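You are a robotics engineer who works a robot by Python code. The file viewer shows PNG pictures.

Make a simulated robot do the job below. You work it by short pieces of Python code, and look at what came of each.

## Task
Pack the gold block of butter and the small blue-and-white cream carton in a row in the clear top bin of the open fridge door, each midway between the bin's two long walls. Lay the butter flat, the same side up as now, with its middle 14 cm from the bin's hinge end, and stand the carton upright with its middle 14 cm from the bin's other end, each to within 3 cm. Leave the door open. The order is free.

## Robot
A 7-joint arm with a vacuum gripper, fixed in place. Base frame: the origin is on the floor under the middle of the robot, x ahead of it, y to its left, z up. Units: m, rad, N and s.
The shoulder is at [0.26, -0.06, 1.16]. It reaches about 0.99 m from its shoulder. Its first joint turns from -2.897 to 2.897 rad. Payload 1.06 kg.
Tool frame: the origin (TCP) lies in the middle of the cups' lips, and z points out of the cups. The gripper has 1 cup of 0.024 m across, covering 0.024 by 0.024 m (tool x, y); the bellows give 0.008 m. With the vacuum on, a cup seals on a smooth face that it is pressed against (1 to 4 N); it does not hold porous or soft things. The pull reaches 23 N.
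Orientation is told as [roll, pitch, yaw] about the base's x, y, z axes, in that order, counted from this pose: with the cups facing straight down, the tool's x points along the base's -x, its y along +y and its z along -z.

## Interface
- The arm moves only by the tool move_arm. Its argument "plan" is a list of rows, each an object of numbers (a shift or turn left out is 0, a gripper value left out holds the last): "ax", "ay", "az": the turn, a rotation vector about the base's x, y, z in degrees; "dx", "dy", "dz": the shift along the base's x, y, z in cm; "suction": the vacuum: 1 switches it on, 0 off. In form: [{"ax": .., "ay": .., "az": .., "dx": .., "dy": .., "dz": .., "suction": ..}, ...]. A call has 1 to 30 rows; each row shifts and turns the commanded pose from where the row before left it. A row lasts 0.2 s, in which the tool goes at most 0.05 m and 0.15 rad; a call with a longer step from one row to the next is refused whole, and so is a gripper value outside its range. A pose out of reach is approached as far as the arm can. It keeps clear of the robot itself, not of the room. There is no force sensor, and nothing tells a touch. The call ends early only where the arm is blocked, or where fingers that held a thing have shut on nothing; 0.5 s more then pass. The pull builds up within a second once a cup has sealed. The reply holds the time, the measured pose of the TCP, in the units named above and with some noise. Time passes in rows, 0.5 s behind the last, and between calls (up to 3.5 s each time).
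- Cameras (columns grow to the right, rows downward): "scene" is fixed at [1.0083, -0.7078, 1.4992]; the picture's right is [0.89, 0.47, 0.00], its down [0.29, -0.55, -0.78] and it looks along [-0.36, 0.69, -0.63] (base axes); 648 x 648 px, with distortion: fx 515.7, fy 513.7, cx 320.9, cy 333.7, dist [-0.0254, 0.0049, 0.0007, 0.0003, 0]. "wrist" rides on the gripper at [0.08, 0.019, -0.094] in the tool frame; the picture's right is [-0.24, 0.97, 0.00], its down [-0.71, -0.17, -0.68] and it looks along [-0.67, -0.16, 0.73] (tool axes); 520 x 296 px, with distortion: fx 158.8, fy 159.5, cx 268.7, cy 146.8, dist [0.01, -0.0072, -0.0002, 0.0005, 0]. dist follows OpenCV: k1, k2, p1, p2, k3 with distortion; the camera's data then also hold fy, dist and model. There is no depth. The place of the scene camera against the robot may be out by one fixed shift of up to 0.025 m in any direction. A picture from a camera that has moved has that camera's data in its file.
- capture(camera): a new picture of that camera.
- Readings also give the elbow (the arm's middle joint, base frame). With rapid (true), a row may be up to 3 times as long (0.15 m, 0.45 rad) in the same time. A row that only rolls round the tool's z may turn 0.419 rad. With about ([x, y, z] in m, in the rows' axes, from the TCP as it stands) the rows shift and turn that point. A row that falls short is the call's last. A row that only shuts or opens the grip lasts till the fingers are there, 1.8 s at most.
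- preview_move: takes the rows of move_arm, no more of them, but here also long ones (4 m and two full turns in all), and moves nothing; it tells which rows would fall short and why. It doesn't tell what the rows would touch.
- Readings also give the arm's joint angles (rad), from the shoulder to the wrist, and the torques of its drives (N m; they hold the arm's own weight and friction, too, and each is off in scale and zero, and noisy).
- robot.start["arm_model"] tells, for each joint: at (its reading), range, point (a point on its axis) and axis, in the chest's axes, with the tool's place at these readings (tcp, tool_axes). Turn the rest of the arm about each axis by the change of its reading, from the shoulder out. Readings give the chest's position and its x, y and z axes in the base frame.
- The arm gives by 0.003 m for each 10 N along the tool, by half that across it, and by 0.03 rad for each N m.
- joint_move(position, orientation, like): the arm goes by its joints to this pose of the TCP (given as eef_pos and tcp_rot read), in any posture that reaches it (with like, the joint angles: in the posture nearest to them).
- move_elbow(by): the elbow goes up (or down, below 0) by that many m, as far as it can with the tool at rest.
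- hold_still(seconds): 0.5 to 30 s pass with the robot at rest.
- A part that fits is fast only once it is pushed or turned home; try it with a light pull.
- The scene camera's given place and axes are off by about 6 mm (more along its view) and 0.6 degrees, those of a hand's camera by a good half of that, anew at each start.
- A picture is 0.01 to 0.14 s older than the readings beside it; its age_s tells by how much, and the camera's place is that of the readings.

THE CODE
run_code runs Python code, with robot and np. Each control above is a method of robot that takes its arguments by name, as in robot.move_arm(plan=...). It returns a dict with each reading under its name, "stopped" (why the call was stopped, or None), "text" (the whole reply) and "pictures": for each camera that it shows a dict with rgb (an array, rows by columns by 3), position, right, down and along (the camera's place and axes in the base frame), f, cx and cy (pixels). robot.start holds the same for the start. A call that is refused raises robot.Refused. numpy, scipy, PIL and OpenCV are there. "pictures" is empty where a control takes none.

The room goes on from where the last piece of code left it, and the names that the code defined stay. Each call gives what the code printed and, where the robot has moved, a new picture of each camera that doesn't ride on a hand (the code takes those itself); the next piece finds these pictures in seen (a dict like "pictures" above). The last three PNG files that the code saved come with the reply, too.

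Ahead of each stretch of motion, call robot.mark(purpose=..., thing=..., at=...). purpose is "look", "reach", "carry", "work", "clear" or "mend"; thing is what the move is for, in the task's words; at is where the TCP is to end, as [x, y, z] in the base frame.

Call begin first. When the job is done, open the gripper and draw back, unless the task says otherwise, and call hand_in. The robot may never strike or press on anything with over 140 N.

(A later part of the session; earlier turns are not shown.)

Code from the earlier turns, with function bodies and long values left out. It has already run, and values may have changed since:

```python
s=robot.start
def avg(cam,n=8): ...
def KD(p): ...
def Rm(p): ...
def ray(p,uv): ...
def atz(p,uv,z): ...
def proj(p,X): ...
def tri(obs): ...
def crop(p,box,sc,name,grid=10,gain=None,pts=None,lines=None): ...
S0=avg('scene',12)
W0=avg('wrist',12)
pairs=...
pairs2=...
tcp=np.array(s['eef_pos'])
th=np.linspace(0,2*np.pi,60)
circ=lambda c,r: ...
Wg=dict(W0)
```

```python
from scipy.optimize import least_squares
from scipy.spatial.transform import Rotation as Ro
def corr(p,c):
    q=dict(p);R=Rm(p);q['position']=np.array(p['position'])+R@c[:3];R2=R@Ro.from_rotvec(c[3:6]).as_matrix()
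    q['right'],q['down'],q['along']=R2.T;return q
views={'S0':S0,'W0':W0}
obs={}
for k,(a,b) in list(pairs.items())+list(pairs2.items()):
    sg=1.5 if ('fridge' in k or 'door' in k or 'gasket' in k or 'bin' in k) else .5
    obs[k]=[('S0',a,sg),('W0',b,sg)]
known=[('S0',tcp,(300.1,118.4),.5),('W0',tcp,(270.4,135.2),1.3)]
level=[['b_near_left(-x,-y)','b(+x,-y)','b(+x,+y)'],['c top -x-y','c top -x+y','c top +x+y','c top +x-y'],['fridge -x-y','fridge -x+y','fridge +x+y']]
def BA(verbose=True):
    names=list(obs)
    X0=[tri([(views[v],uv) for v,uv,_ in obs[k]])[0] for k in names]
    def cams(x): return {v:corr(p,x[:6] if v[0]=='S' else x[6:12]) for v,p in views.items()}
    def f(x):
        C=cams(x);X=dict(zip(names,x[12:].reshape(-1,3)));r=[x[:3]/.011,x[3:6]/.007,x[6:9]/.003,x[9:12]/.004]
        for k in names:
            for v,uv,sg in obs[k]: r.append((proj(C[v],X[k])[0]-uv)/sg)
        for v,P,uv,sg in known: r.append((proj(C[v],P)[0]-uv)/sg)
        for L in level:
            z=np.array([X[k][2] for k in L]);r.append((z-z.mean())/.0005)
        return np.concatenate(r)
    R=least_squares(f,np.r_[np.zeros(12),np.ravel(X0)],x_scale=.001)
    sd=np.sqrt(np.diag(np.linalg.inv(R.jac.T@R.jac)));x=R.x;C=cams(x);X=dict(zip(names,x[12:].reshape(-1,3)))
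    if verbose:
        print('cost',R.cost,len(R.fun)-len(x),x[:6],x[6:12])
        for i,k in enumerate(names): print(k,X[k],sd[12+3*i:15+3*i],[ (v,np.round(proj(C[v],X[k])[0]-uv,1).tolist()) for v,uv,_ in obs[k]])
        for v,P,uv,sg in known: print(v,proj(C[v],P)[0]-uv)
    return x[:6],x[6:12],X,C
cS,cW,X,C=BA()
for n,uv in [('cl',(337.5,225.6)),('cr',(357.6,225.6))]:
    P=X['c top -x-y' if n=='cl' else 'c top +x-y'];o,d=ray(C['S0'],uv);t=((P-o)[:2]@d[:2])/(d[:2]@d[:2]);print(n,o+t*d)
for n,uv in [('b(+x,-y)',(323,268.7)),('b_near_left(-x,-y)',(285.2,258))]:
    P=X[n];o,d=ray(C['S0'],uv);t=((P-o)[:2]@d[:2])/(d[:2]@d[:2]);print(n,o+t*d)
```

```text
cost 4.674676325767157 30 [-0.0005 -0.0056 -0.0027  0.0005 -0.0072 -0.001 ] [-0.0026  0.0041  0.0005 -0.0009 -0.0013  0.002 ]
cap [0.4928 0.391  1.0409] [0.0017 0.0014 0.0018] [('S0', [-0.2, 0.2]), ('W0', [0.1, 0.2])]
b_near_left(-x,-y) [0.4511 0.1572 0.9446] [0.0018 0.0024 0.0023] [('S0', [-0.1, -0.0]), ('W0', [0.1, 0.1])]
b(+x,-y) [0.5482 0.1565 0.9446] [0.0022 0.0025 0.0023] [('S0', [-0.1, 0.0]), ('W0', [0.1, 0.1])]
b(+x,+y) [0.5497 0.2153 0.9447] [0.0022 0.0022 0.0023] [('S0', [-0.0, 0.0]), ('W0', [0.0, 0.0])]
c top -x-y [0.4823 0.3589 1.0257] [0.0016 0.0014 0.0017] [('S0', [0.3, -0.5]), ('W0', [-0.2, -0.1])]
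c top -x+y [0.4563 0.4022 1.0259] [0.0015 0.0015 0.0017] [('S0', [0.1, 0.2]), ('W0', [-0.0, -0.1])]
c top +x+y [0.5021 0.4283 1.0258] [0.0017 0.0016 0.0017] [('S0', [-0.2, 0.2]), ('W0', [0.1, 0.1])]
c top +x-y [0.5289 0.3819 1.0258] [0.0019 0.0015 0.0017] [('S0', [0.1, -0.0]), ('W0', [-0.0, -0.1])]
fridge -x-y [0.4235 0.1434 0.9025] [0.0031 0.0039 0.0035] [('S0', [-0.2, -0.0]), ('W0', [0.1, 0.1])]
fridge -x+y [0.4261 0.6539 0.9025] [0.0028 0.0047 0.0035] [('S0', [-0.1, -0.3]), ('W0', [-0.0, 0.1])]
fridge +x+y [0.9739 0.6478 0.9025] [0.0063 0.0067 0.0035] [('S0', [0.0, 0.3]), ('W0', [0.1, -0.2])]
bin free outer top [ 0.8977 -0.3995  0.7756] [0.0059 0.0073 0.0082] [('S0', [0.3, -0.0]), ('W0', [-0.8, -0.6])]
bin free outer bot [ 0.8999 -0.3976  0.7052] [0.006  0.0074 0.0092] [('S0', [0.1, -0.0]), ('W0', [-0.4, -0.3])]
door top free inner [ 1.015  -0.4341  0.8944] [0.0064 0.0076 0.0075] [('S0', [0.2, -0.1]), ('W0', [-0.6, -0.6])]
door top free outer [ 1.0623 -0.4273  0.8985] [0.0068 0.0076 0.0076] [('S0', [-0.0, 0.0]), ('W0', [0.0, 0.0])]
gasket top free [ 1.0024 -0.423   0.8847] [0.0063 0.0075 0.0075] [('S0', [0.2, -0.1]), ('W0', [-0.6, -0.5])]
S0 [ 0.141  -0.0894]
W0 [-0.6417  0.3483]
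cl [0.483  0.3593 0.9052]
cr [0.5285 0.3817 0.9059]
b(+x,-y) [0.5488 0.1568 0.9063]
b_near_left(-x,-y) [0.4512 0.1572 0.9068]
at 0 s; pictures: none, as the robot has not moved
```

```python
from scipy.interpolate import PchipInterpolator, BSpline
def path_rows(pts,n,yaw=0,yawspan=(0,1),suction=None):
    # Bezier/B-spline through the control polygon, eased in time
    pts=np.array(pts,float);k=min(2,len(pts)-1)
    t=np.r_[[0]*k,np.linspace(0,1,len(pts)-k+1),[1]*k]
    P=BSpline(t,pts,k)(np.linspace(0,1,600));L=np.r_[0,np.cumsum(np.linalg.norm(np.diff(P,axis=0),axis=1))]
    tt=np.linspace(0,1,n+1);e=(1-np.cos(np.pi*tt))/2
    Q=np.array([np.interp(e*L[-1],L,P[:,i]) for i in range(3)]).T
    a=np.clip((tt-yawspan[0])/(yawspan[1]-yawspan[0]),0,1);a=yaw*(1-np.cos(np.pi*a))/2
    rows=[]
    for i in range(n):
        d=(Q[i+1]-Q[i])*100;r=dict(dx=float(d[0]),dy=float(d[1]),dz=float(d[2]),az=float(a[i+1]-a[i]))
        if suction is not None:r['suction']=suction
        rows.append(r)
    return rows,Q
cmd=np.array([0.3860,0.3535,1.1570])
goal=np.array([0.4926,0.392,1.062])
rows,Q=path_rows([cmd,[0.485,0.389,1.13],goal],8)
robot.mark(purpose='reach',thing='cream carton',at=[0.4926,0.392,1.038])
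r1=robot.move_arm(plan=rows);cmd=goal.copy();print(r1['text']);print(r1['pictures'].keys())
S1=avg('scene',8);W1=avg('wrist',8);print(W1['position'],W1['along'])
crop(S1,(315,130,385,200),14,'a.png')
Wg=dict(W1);Wg['rgb']=255*(W1['rgb']/255)**0.7
crop(Wg,(215,60,325,160),11,'b.png')
crop(W1,(0,0,520,296),3,'c.png',grid=20)
```

```text
t: 2.8
eef_pos: [0.4914, 0.3942, 1.0625]
tcp_rot: [0.001, 0.002, 0.002]
joint angles: [-1.218, 0.485, 0.017, 1.92, -0.012, 0.737, 1.244]
joint torques: [-0.68, -18.44, -0.61, -5.88, -0.64, 0.23, 0.13]
elbow: [0.338, 0.1519, 1.5068]
joints allow a turn about the tool's z of: [2.094, -5.236]
chest position: [0.261, 0.0002, 1.1597]
chest axes: [[1.0, 0.0, -0.0009], [0.0, 1.0, -0.0006], [0.0009, 0.0006, 1.0]]
dict_keys([])
[0.412  0.4134 1.1565] [ 0.6645 -0.1606 -0.7298]
at 3 s; pictures: scene, a.png, b.png, c.png
```

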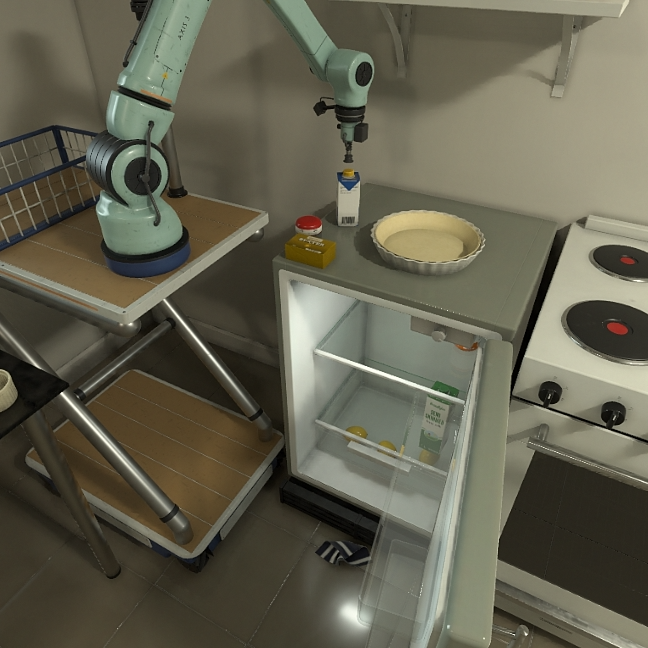

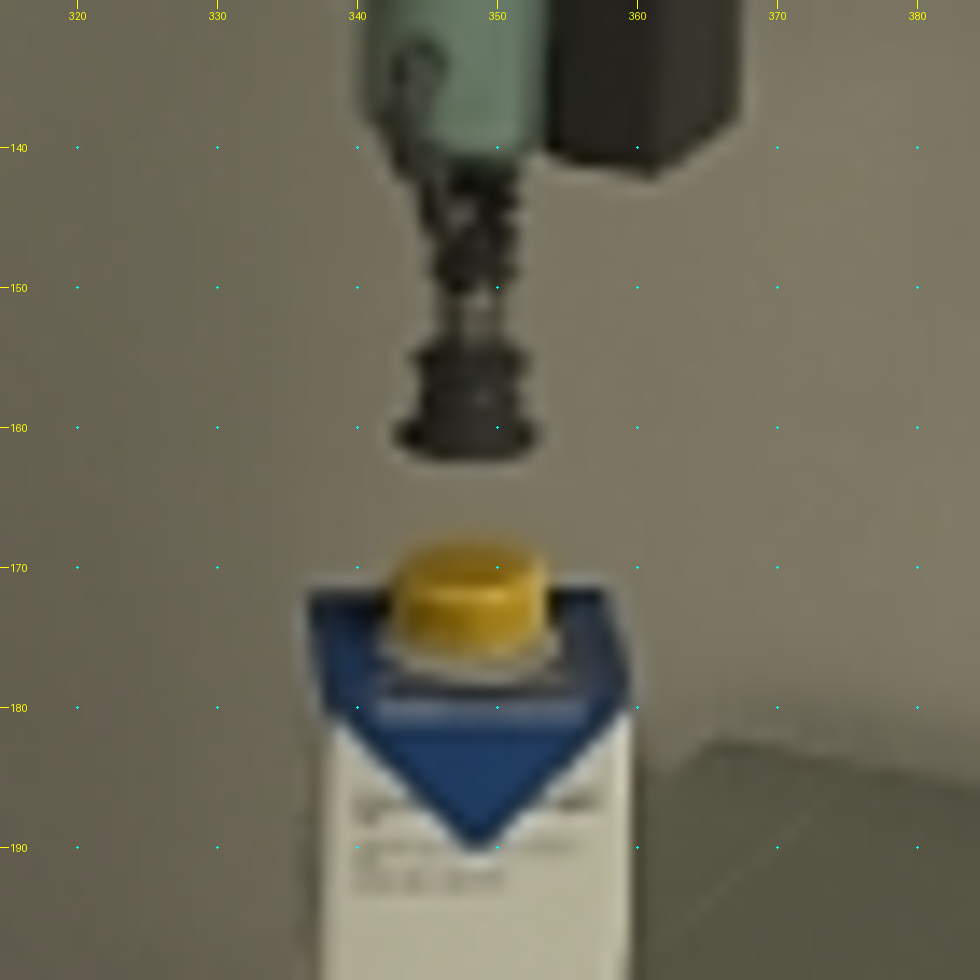

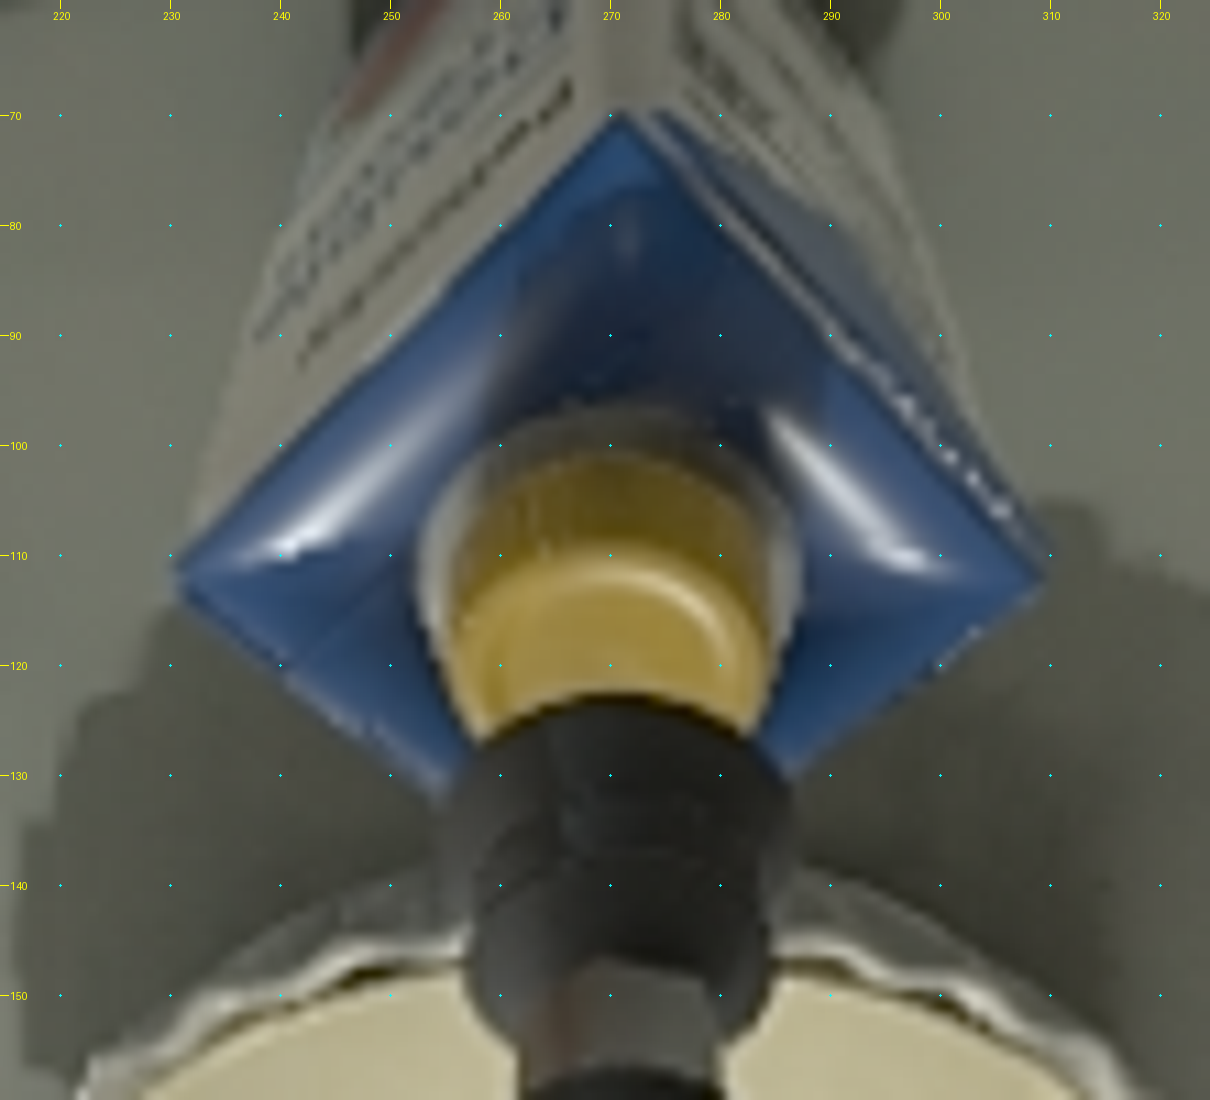

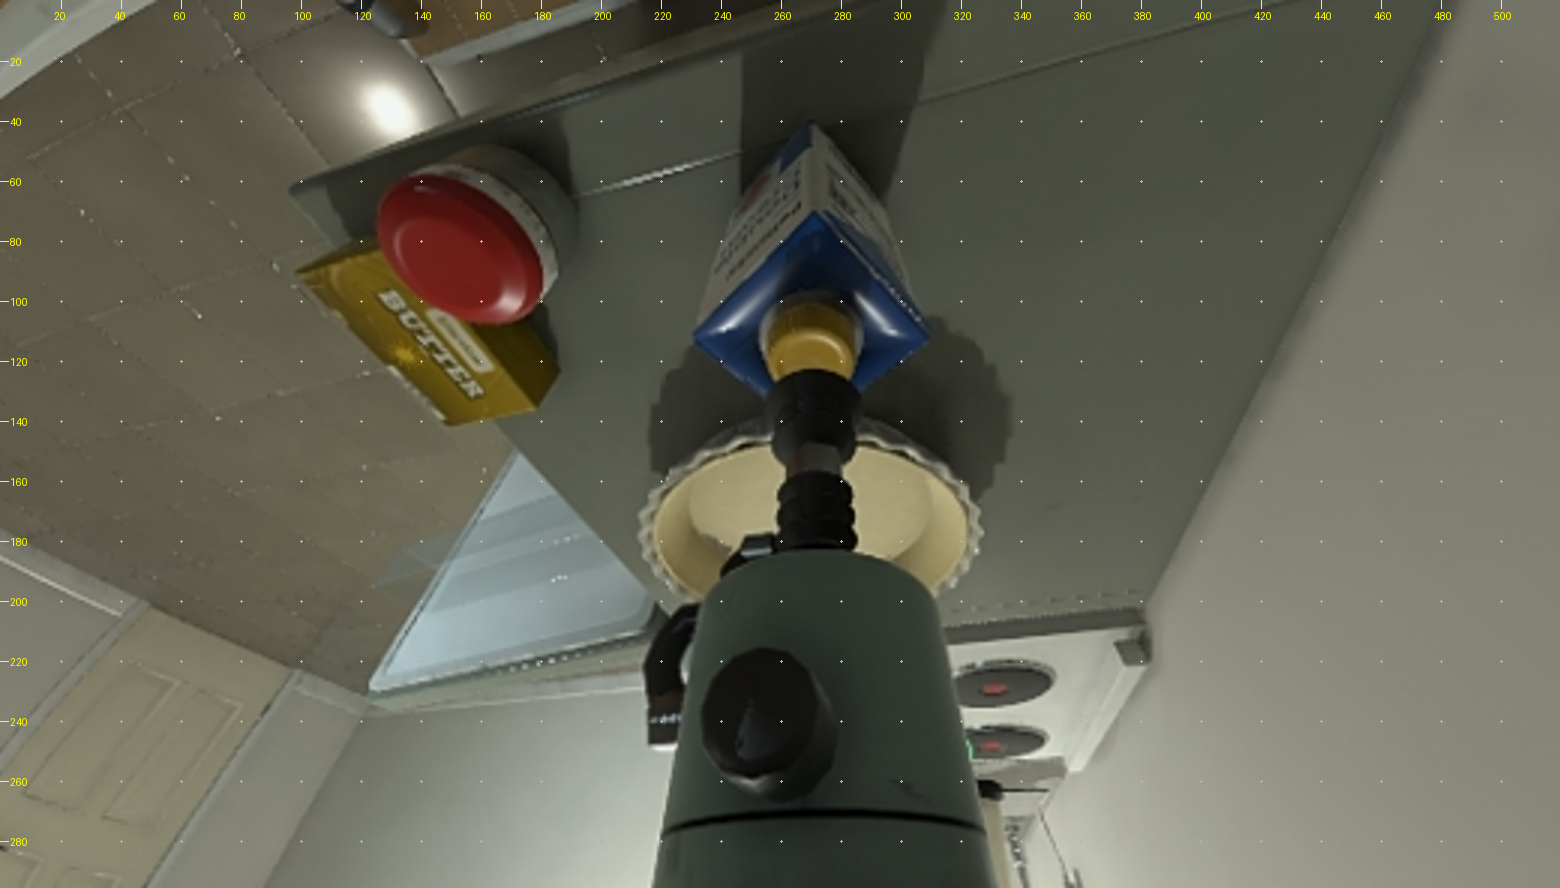

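```python
views['W1']=W1
obs['cap'].append(('W1',(269.8,119.6),.8))
obs['c top -x-y'].append(('W1',(229.8,112),.8));obs['c top -x+y'].append(('W1',(271.2,69.3),.8));obs['c top +x+y'].append(('W1',(309.5,112),.8))
obs['b_near_left(-x,-y)'].append(('W1',(97.8,90.5),.8));obs['b(+x,-y)'].append(('W1',(148.5,141.5),.8));obs['b(+x,+y)'].append(('W1',(178.8,135.3),.8))
obs['fridge -x-y'].append(('W1',(95,62),1.5));obs['fridge +x+y'].append(('W1',(380,201.5),1.5))
t1=np.array([0.4914,0.3930,1.0626])
known+= [('S0',t1,(347.8,160.6),.5),('W1',t1,(270.4,135.2),1.3)]
cS,cW,X,C=BA()
cup=tri([(C['S0'],(347.8,160.6)),(C['W1'],(270.4,135.2))]);cap=tri([(C['S0'],(348.1,169.8)),(C['W1'],(269.8,119.6))])
print(cup,cap,cap[0]-cup[0])
crop(Wg,(235,85,305,160),14,'b.png',lines=[proj(C['W1'],circ(cup[0],.012)),proj(C['W1'],circ(cap[0],.0125)),proj(C['W1'],circ(cap[0]-[0,0,.012],.0125))])
```

```text
cost 13.445214522003251 52 [ 0.0006 -0.0064 -0.0001  0.0006 -0.0079 -0.0014] [-0.0025  0.0045  0.0025  0.0009 -0.0004  0.0019]
cap [0.4923 0.3918 1.0403] [0.0011 0.0009 0.0013] [('S0', [-0.2, 0.3]), ('W0', [0.6, -0.4]), ('W1', [-0.6, 0.8])]
b_near_left(-x,-y) [0.4513 0.1583 0.9444] [0.0014 0.0017 0.0015] [('S0', [0.0, 0.1]), ('W0', [-0.0, -0.1]), ('W1', [0.1, 0.1])]
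b(+x,-y) [0.5477 0.1578 0.9443] [0.0016 0.0018 0.0015] [('S0', [-0.2, 0.0]), ('W0', [0.1, -0.1]), ('W1', [0.2, 0.3])]
b(+x,+y) [0.5489 0.2171 0.9443] [0.0015 0.0016 0.0015] [('S0', [-0.1, -0.0]), ('W0', [0.2, -0.3]), ('W1', [-0.4, 0.8])]
c top -x-y [0.483  0.3574 1.0262] [0.001  0.0009 0.001 ] [('S0', [0.2, -0.4]), ('W0', [-1.1, 0.5]), ('W1', [1.2, -1.0])]
c top -x+y [0.4563 0.402  1.0263] [0.0009 0.0009 0.0011] [('S0', [0.1, 0.1]), ('W0', [0.0, -0.2]), ('W1', [-0.1, 0.1])]
c top +x+y [0.5017 0.4284 1.0261] [0.0011 0.0009 0.0011] [('S0', [-0.3, 0.0]), ('W0', [0.4, 0.0]), ('W1', [-0.3, 0.3])]
c top +x-y [0.5286 0.3819 1.0261] [0.0013 0.0012 0.0011] [('S0', [0.0, -0.1]), ('W0', [-0.0, 0.0])]
fridge -x-y [0.423  0.1449 0.9023] [0.002  0.003  0.0024] [('S0', [-0.3, -0.1]), ('W0', [-0.0, -0.5]), ('W1', [0.1, 0.3])]
fridge -x+y [0.4265 0.6532 0.9023] [0.0025 0.0035 0.0024] [('S0', [0.0, -0.1]), ('W0', [-0.0, -0.0])]
fridge +x+y [0.9721 0.6472 0.9023] [0.0046 0.0042 0.0024] [('S0', [-0.3, 0.5]), ('W0', [0.1, -0.1]), ('W1', [0.2, 0.7])]
bin free outer top [ 0.8971 -0.3967  0.7741] [0.0046 0.0053 0.0075] [('S0', [0.3, -0.0]), ('W0', [-0.8, -0.6])]
bin free outer bot [ 0.8993 -0.3948  0.7038] [0.0047 0.0054 0.0084] [('S0', [0.2, -0.0]), ('W0', [-0.5, -0.4])]
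door top free inner [ 1.0145 -0.4309  0.8924] [0.0048 0.0054 0.0069] [('S0', [0.2, -0.1]), ('W0', [-0.6, -0.5])]
door top free outer [ 1.0619 -0.4241  0.8965] [0.005  0.0055 0.007 ] [('S0', [-0.0, 0.0]), ('W0', [0.1, 0.1])]
gasket top free [ 1.0019 -0.4199  0.8828] [0.0048 0.0054 0.0069] [('S0', [0.2, -0.1]), ('W0', [-0.6, -0.5])]
S0 [ 0.0492 -0.1755]
W0 [-0.8911 -0.0432]
S0 [0.284  0.1426]
W1 [0.0927 0.216 ]
(array([0.4908, 0.393 , 1.0629]), [0.0001, 0.0001]) (array([0.4919, 0.3927, 1.0405]), [0.0003, 0.0003]) [ 0.0012 -0.0003 -0.0224]
at 3 s; pictures: b.png
```

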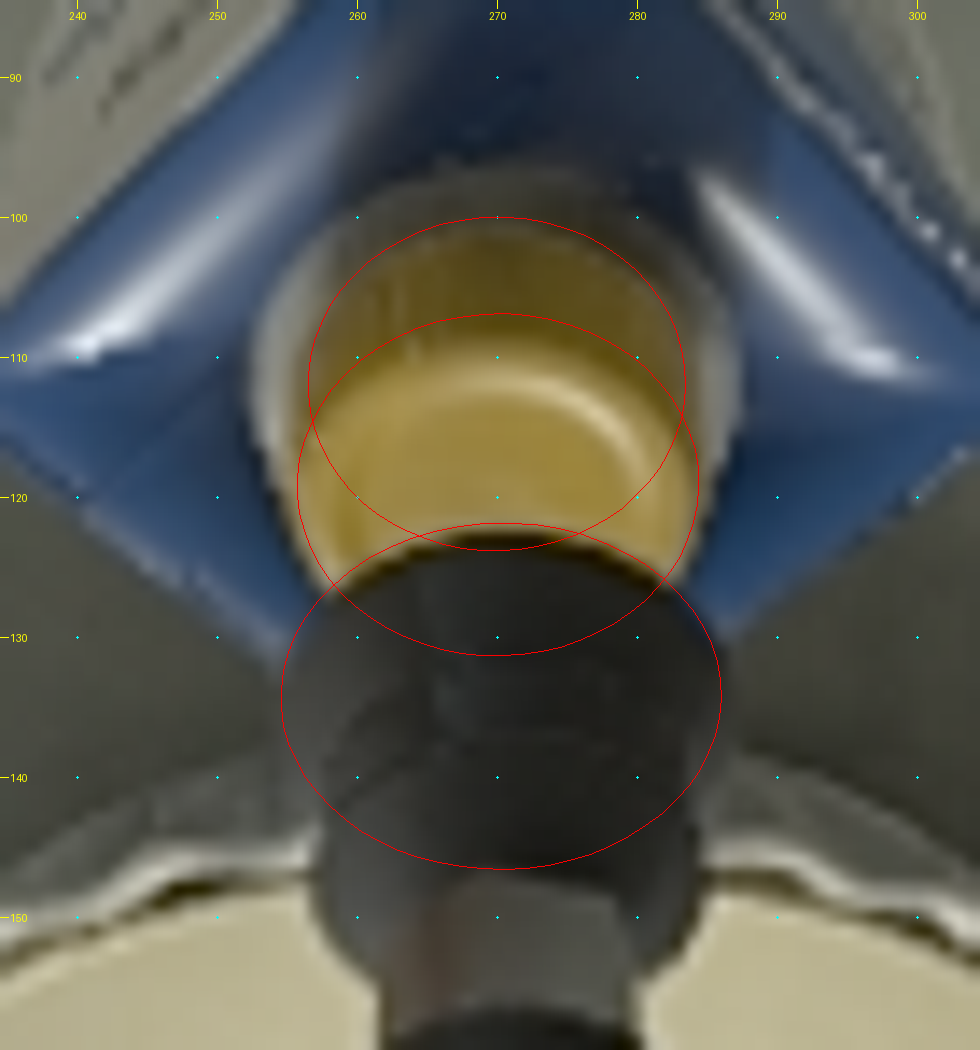

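```python
robot.mark(purpose='reach',thing='cream carton',at=[0.4925,0.3925,1.036])
rows=[dict(dx=.07,dy=-.02,dz=-.8),dict(dx=.06,dy=-.01,dz=-1.0),dict(dz=-.6,suction=1),dict(dz=-.3),dict(dz=0)]
r2=robot.move_arm(plan=rows);cmd=cmd+[.0013,-.0003,-.027];print(r2['text'])
S2=avg('scene',4);W2=avg('wrist',4);print(W2['position'],W2['along'])
crop(S2,(315,140,385,235),11,'a.png')
Wg=dict(W2);Wg['rgb']=255*(W2['rgb']/255)**0.7
crop(Wg,(215,60,325,180),9,'b.png')
```

```text
t: 4.2
eef_pos: [0.4949, 0.393, 1.0395]
tcp_rot: [0.001, 0.001, 0.002]
joint angles: [-1.216, 0.527, 0.016, 1.936, -0.012, 0.679, 1.241]
joint torques: [-0.41, -4.96, -0.01, 2.82, 0.68, 0.6, 0.09]
elbow: [0.3455, 0.1664, 1.4984]
joints allow a turn about the tool's z of: [2.094, -5.236]
chest position: [0.2607, -0.0003, 1.1599]
chest axes: [[1.0, 0.0, -0.0006], [0.0, 1.0, -0.0002], [0.0006, 0.0002, 1.0]]
[0.4132 0.4117 1.1325] [ 0.6648 -0.16   -0.7297]
at 4 s; pictures: scene, a.png, b.png
```

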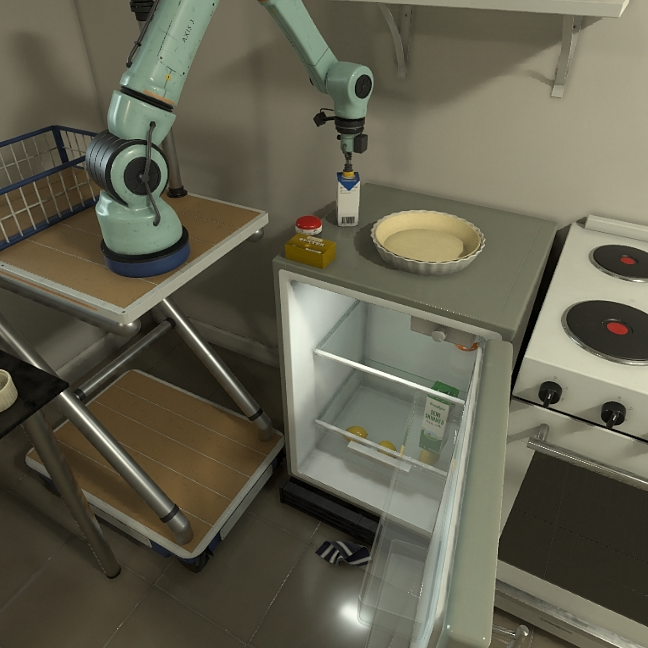

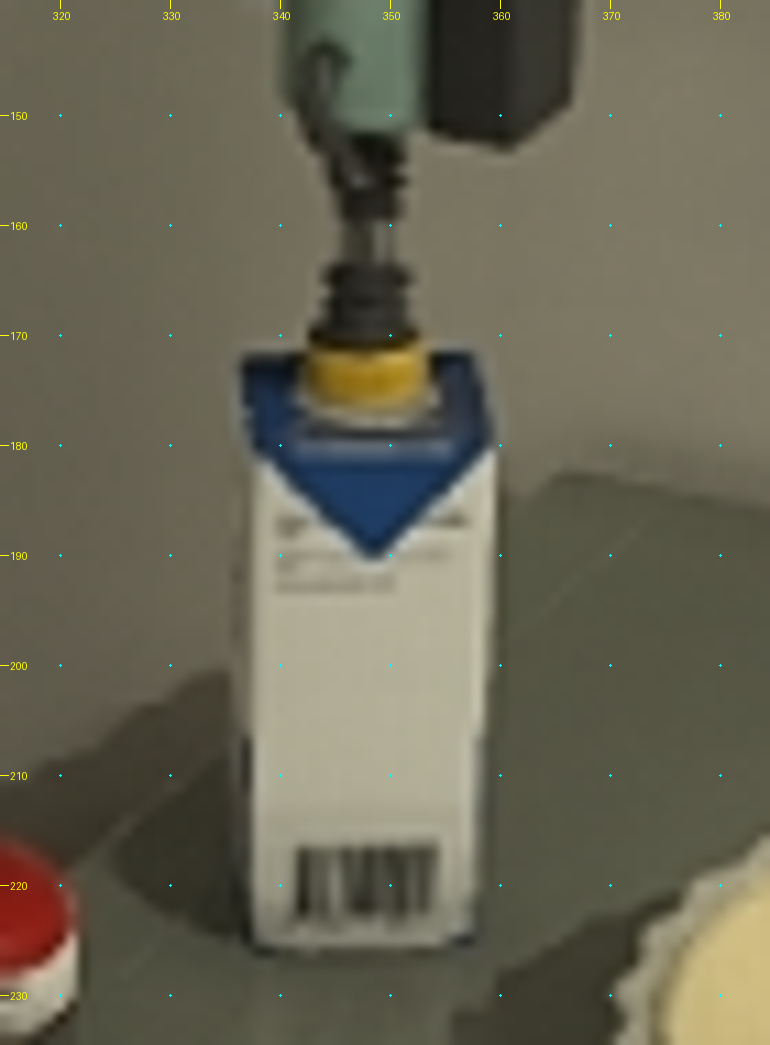

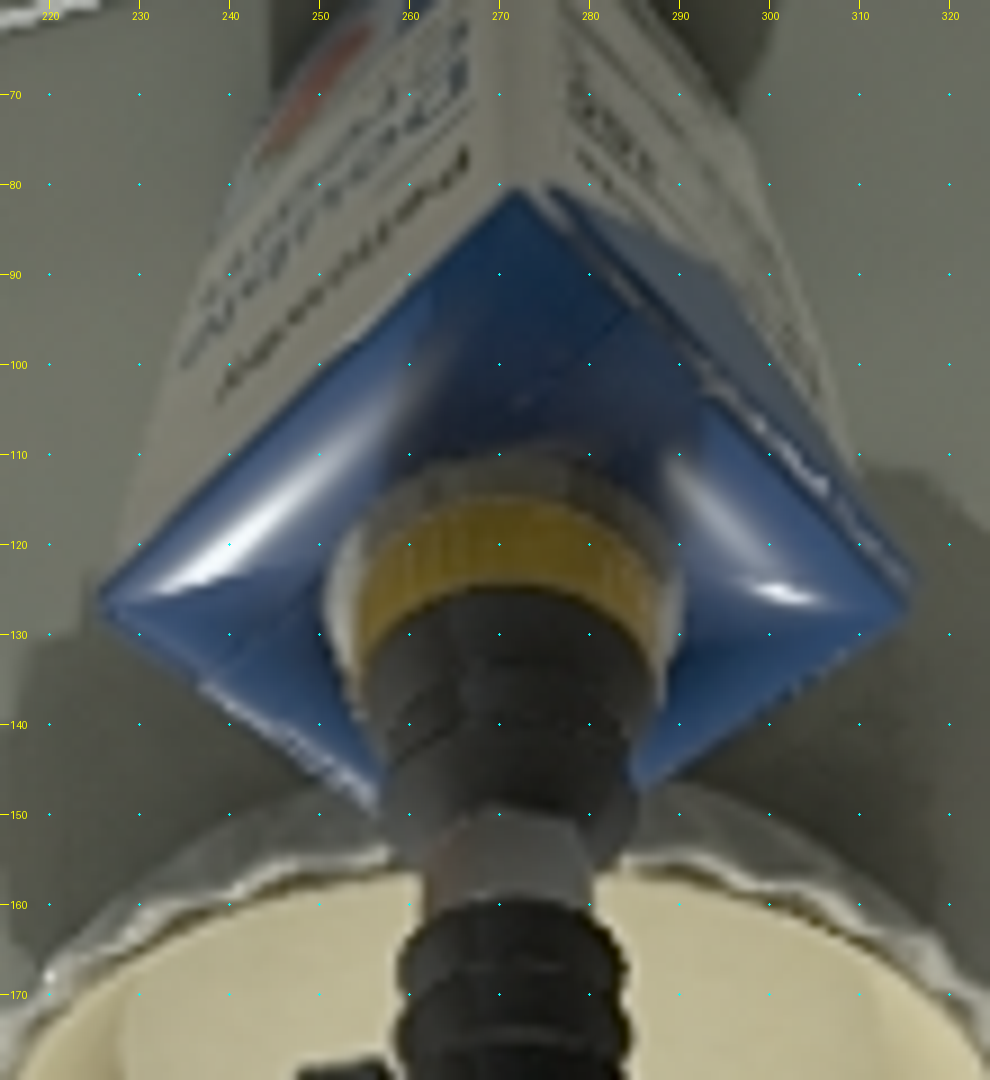

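```python
robot.mark(purpose='carry',thing='cream carton',at=[0.4975,0.3855,1.095])
goal=cmd+[.004,-.006,.06]
rows,Q=path_rows([cmd,cmd+[0,0,.04],goal],5)
r3=robot.move_arm(plan=rows);cmd=goal.copy();print(r3['text'])
S3=avg('scene',4);W3=avg('wrist',4);print(W3['position'],W3['along'])
crop(S3,(305,110,395,240),8,'a.png')
crop(W3,(0,0,520,296),3,'c.png',grid=20)
Sc=C['S0']
for n,uv,z in [('rim hinge outer',(416,389),.775),('rim outer a',(402,442),.775),('rim outer b',(373.5,545),.775),('rim outer c',(359.5,594),.775),('rim free a',(365,604),.775),('rim free b',(420,622),.775),
 ('floor hinge outer',(414.5,414.5),.708),('floor hinge inner',(455,423),.708),('floor free a',(365,624),.705),('floor free b',(417,640),.705),('floor in a',(421,590),.708),('floor in b',(454.5,437),.708),('rim inner refl',(453,465),.775),('rim outer refl',(401.5,450),.775),
 ('door top in a',(485,341),.9),('door top in b',(446,626),.9),('door top out a',(512.5,345),.9),('door top out b',(491,640),.9),('gasket a',(479,348),.885),('gasket b',(438,612),.885)]:
    print(n,atz(Sc,uv,z))
```

```text
t: 5.7
eef_pos: [0.495, 0.3853, 1.0951]
tcp_rot: [0.0, 0.002, 0.002]
joint angles: [-1.206, 0.424, 0.019, 1.913, -0.01, 0.806, 1.23]
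joint torques: [0.1, -7.71, -0.9, 0.19, 0.27, 0.36, 0.08]
elbow: [0.3314, 0.1329, 1.5215]
joints allow a turn about the tool's z of: [2.094, -5.236]
chest position: [0.2608, -0.0002, 1.1598]
chest axes: [[1.0, 0.0, -0.0007], [0.0, 1.0, -0.0003], [0.0007, 0.0003, 1.0]]
[0.4164 0.4049 1.1895] [ 0.6637 -0.1608 -0.7305]
rim hinge outer [0.8263 0.0297 0.775 ]
rim outer a [ 0.8505 -0.1095  0.775 ]
rim outer b [ 0.8844 -0.3139  0.775 ]
rim outer c [ 0.8965 -0.3898  0.775 ]
rim free a [ 0.9089 -0.3986  0.775 ]
rim free b [ 0.9835 -0.3857  0.775 ]
floor hinge outer [0.8326 0.025  0.708 ]
floor hinge inner [0.9134 0.0415 0.708 ]
floor free a [ 0.9113 -0.3954  0.705 ]
floor free b [ 0.9859 -0.3805  0.705 ]
floor in a [ 0.9668 -0.3115  0.708 ]
floor in b [0.9233 0.0054 0.708 ]
rim inner refl [ 0.9462 -0.1158  0.775 ]
rim outer refl [ 0.8563 -0.1268  0.775 ]
door top in a [0.9266 0.0822 0.9   ]
door top in b [ 1.0143 -0.4309  0.9   ]
door top out a [0.974  0.0942 0.9   ]
door top out b [ 1.0618 -0.4222  0.9   ]
gasket a [0.9199 0.076  0.885 ]
gasket b [ 1.0016 -0.4137  0.885 ]
at 6 s; pictures: scene, a.png, c.png
```

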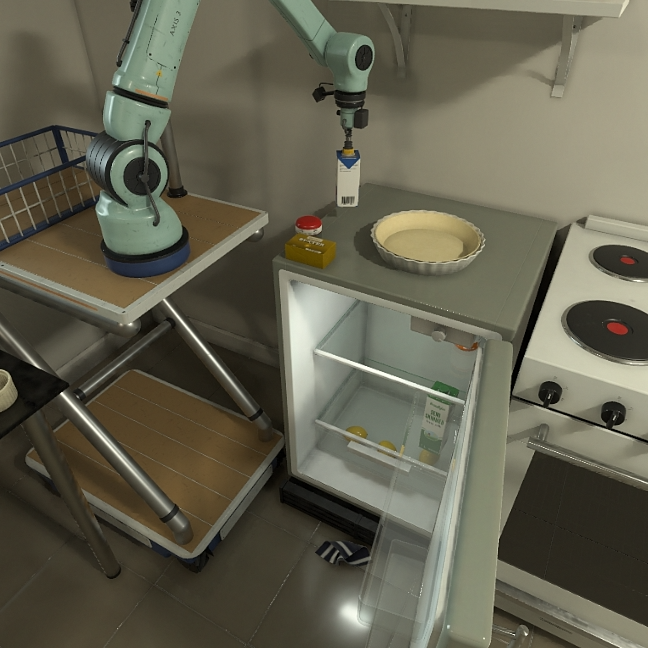

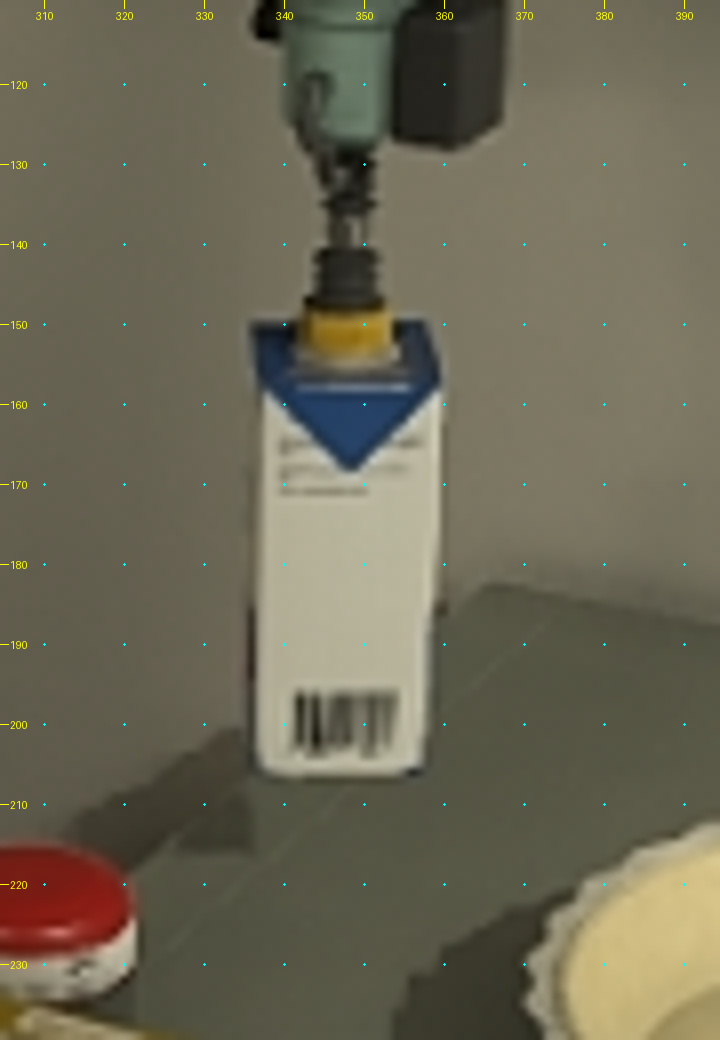

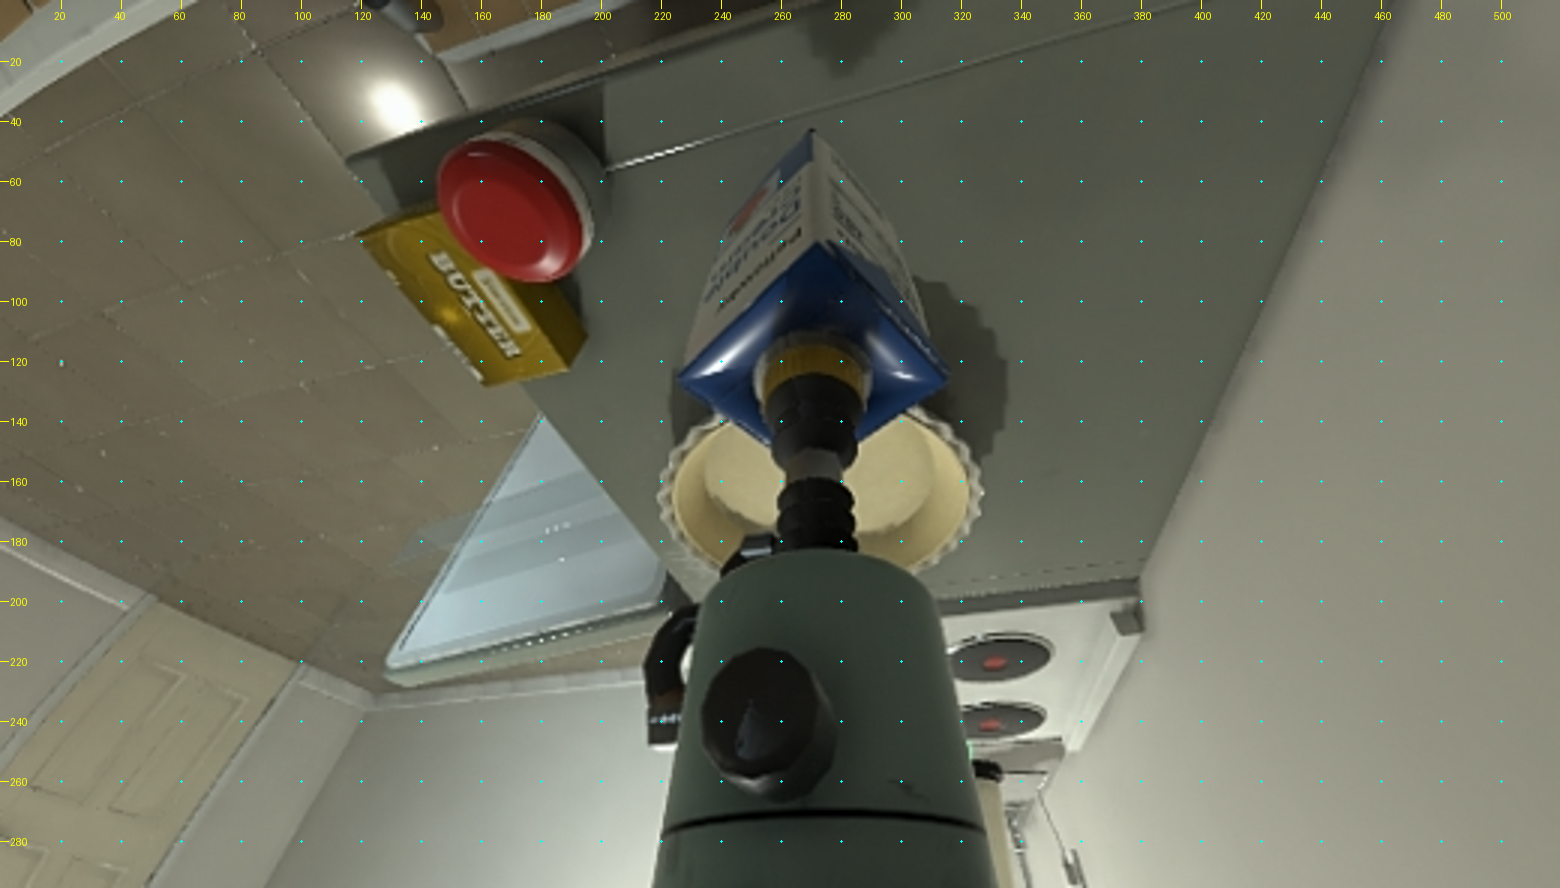

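```python
goal=np.array([0.920,-0.2525,0.945])
rows,Q=path_rows([cmd,[0.52,0.345,1.13],[0.70,0.07,1.13],[0.905,-0.24,1.05],goal],28,yaw=-19.7,yawspan=(.15,.9))
print(Q[::2]); pv=robot.preview_move(plan=rows);print(pv['text'])
```

```text
[[ 0.4979  0.3857  1.095 ]
 [ 0.5022  0.378   1.1007]
 [ 0.5167  0.3535  1.1125]
 [ 0.5424  0.3123  1.1228]
 [ 0.5779  0.2568  1.1287]
 [ 0.6211  0.1905  1.1298]
 [ 0.6695  0.1168  1.1258]
 [ 0.7203  0.0396  1.1161]
 [ 0.7708 -0.037   1.1015]
 [ 0.8184 -0.109   1.0831]
 [ 0.8601 -0.171   1.057 ]
 [ 0.8919 -0.2167  1.0219]
 [ 0.9107 -0.2421  0.9837]
 [ 0.9183 -0.2509  0.9552]
 [ 0.92   -0.2525  0.945 ]]
every row is in reach
at 6 s; pictures: scene
```

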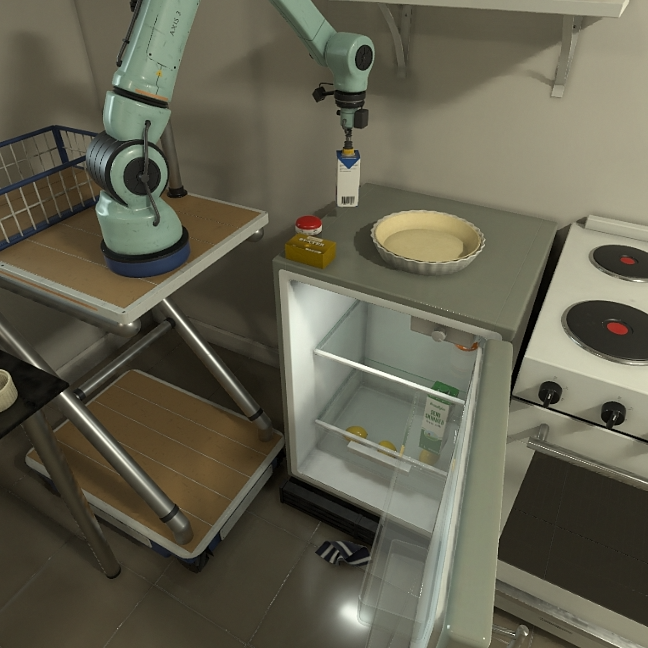

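```python
robot.mark(purpose='carry',thing='cream carton',at=goal.tolist())
r4=robot.move_arm(plan=rows);cmd=goal.copy();print(r4['text'])
S4=avg('scene',8);W4=avg('wrist',12);print(W4['position'],W4['along'])
crop(S4,(345,380,505,648),5,'a.png',grid=20)
crop(W4,(0,0,520,296),3,'c.png',grid=20)
```

```text
t: 12.2
eef_pos: [0.9197, -0.2538, 0.9461]
tcp_rot: [-0.001, 0.0, -0.338]
joint angles: [0.105, 1.037, -0.154, 1.197, 0.166, 0.92, 0.054]
joint torques: [-0.4, -14.27, -0.64, -0.62, 0.29, 0.25, 0.12]
elbow: [0.6318, -0.1036, 1.3366]
joints allow a turn about the tool's z of: [3.316, -3.84]
chest position: [0.2601, 0.0002, 1.1597]
chest axes: [[1.0, 0.0, -0.001], [0.0, 1.0, 0.0002], [0.001, -0.0002, 1.0]]
[ 0.8506 -0.2076  1.0399] [ 0.5735 -0.3732 -0.7293]
at 12 s; pictures: scene, a.png, c.png
```

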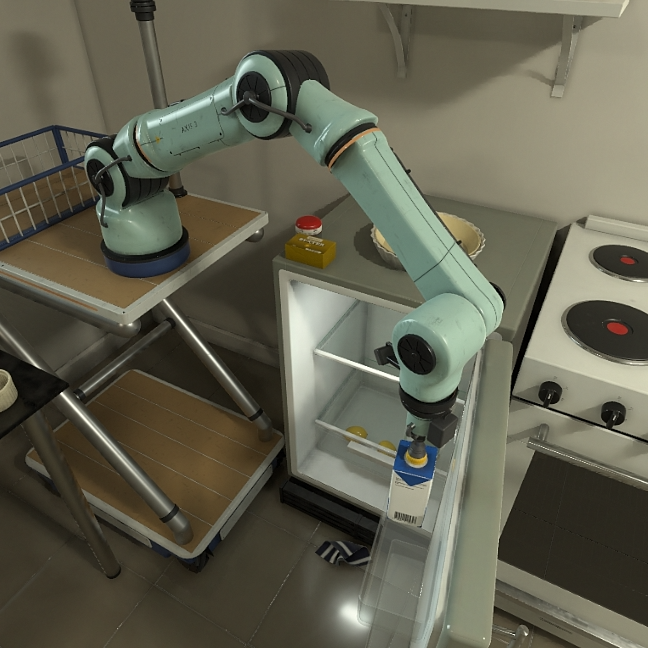

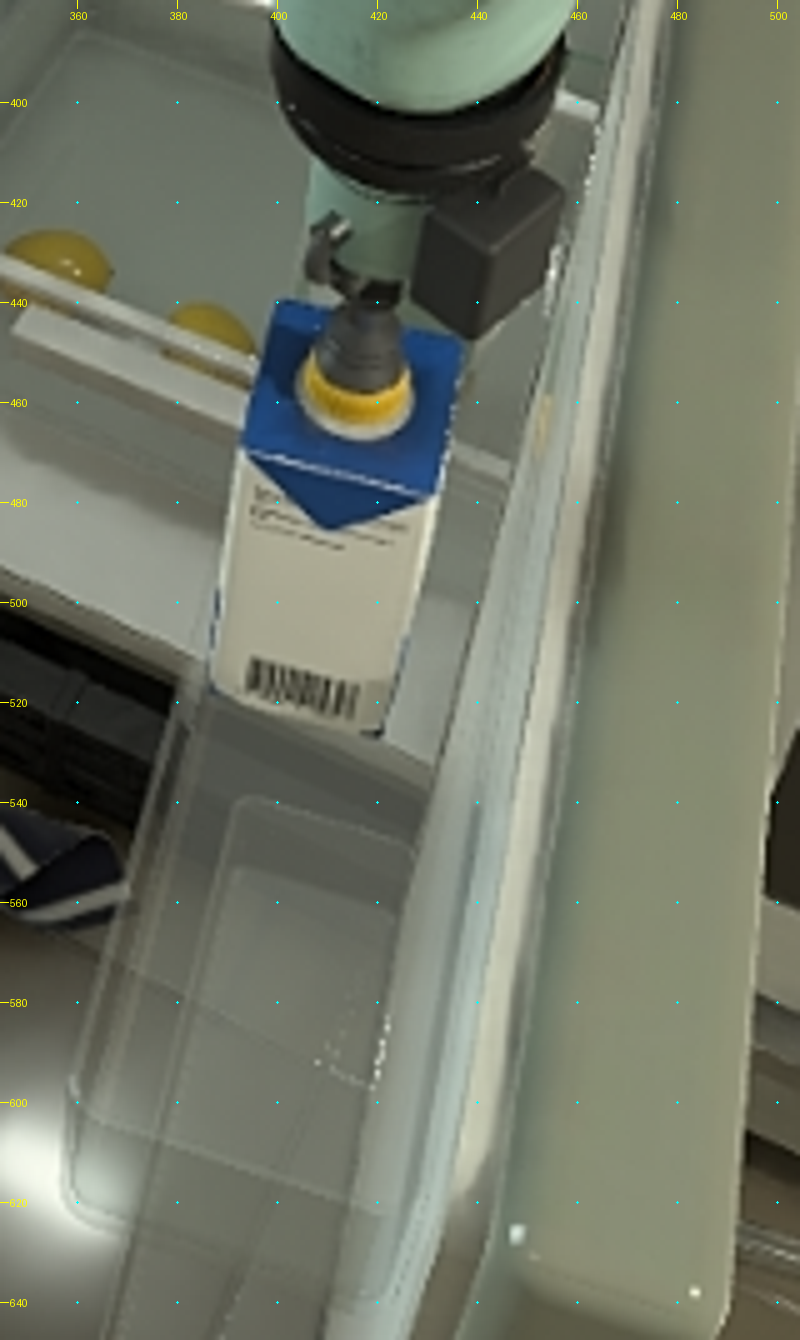

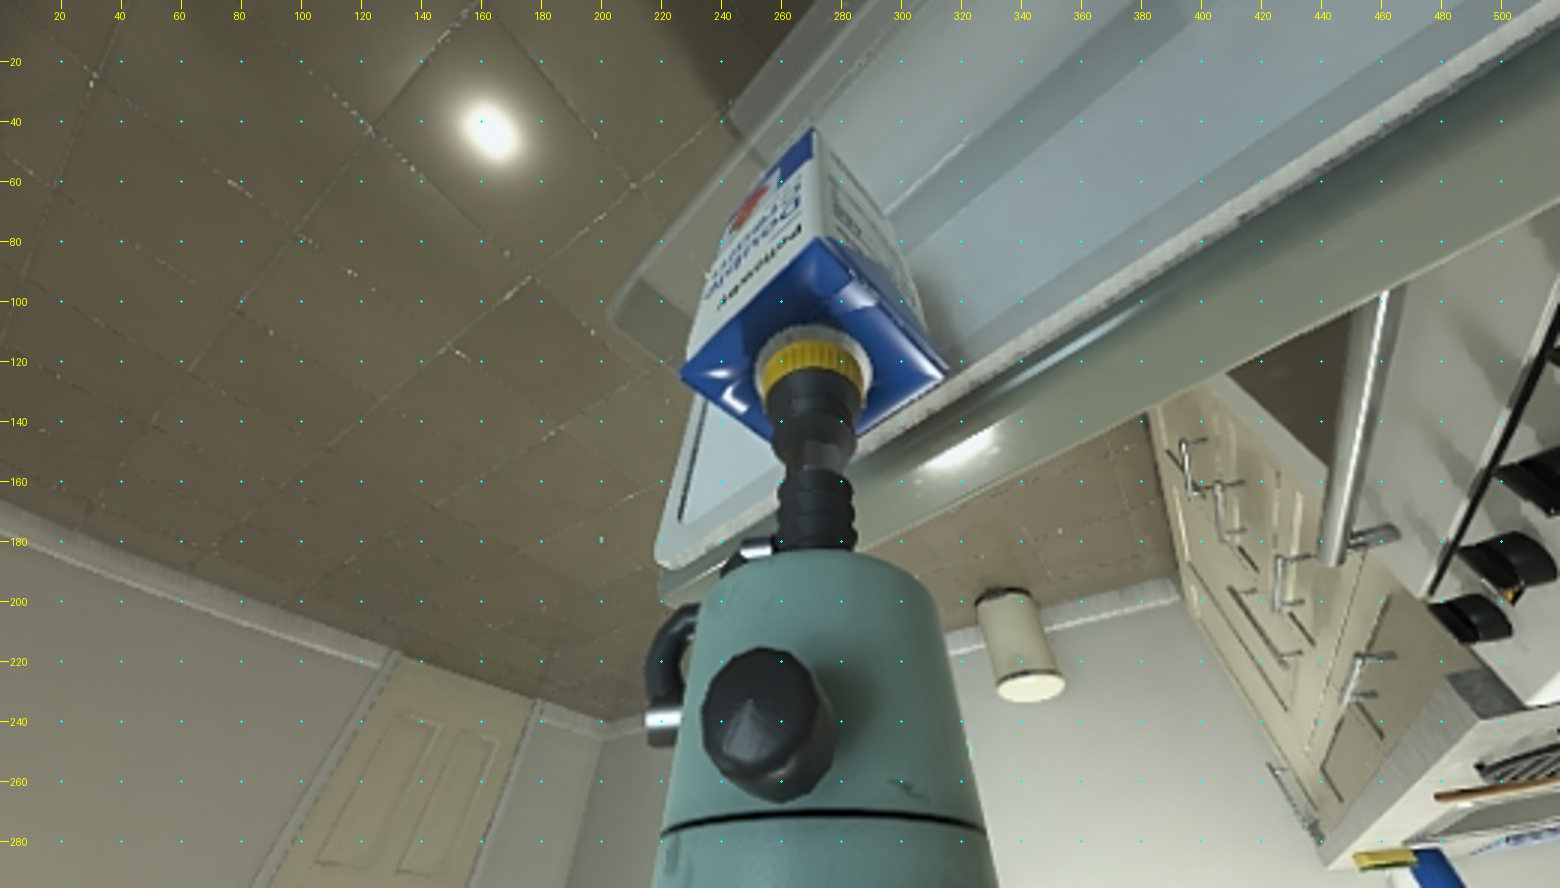

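```python
crop(W4,(190,0,300,135),9,'a.png',gain='clahe')
crop(W4,(270,0,430,110),9,'b.png',gain='clahe')
crop(S4,(380,425,450,535),11,'c.png')
```

```text
at 12 s; pictures: a.png, b.png, c.png
```

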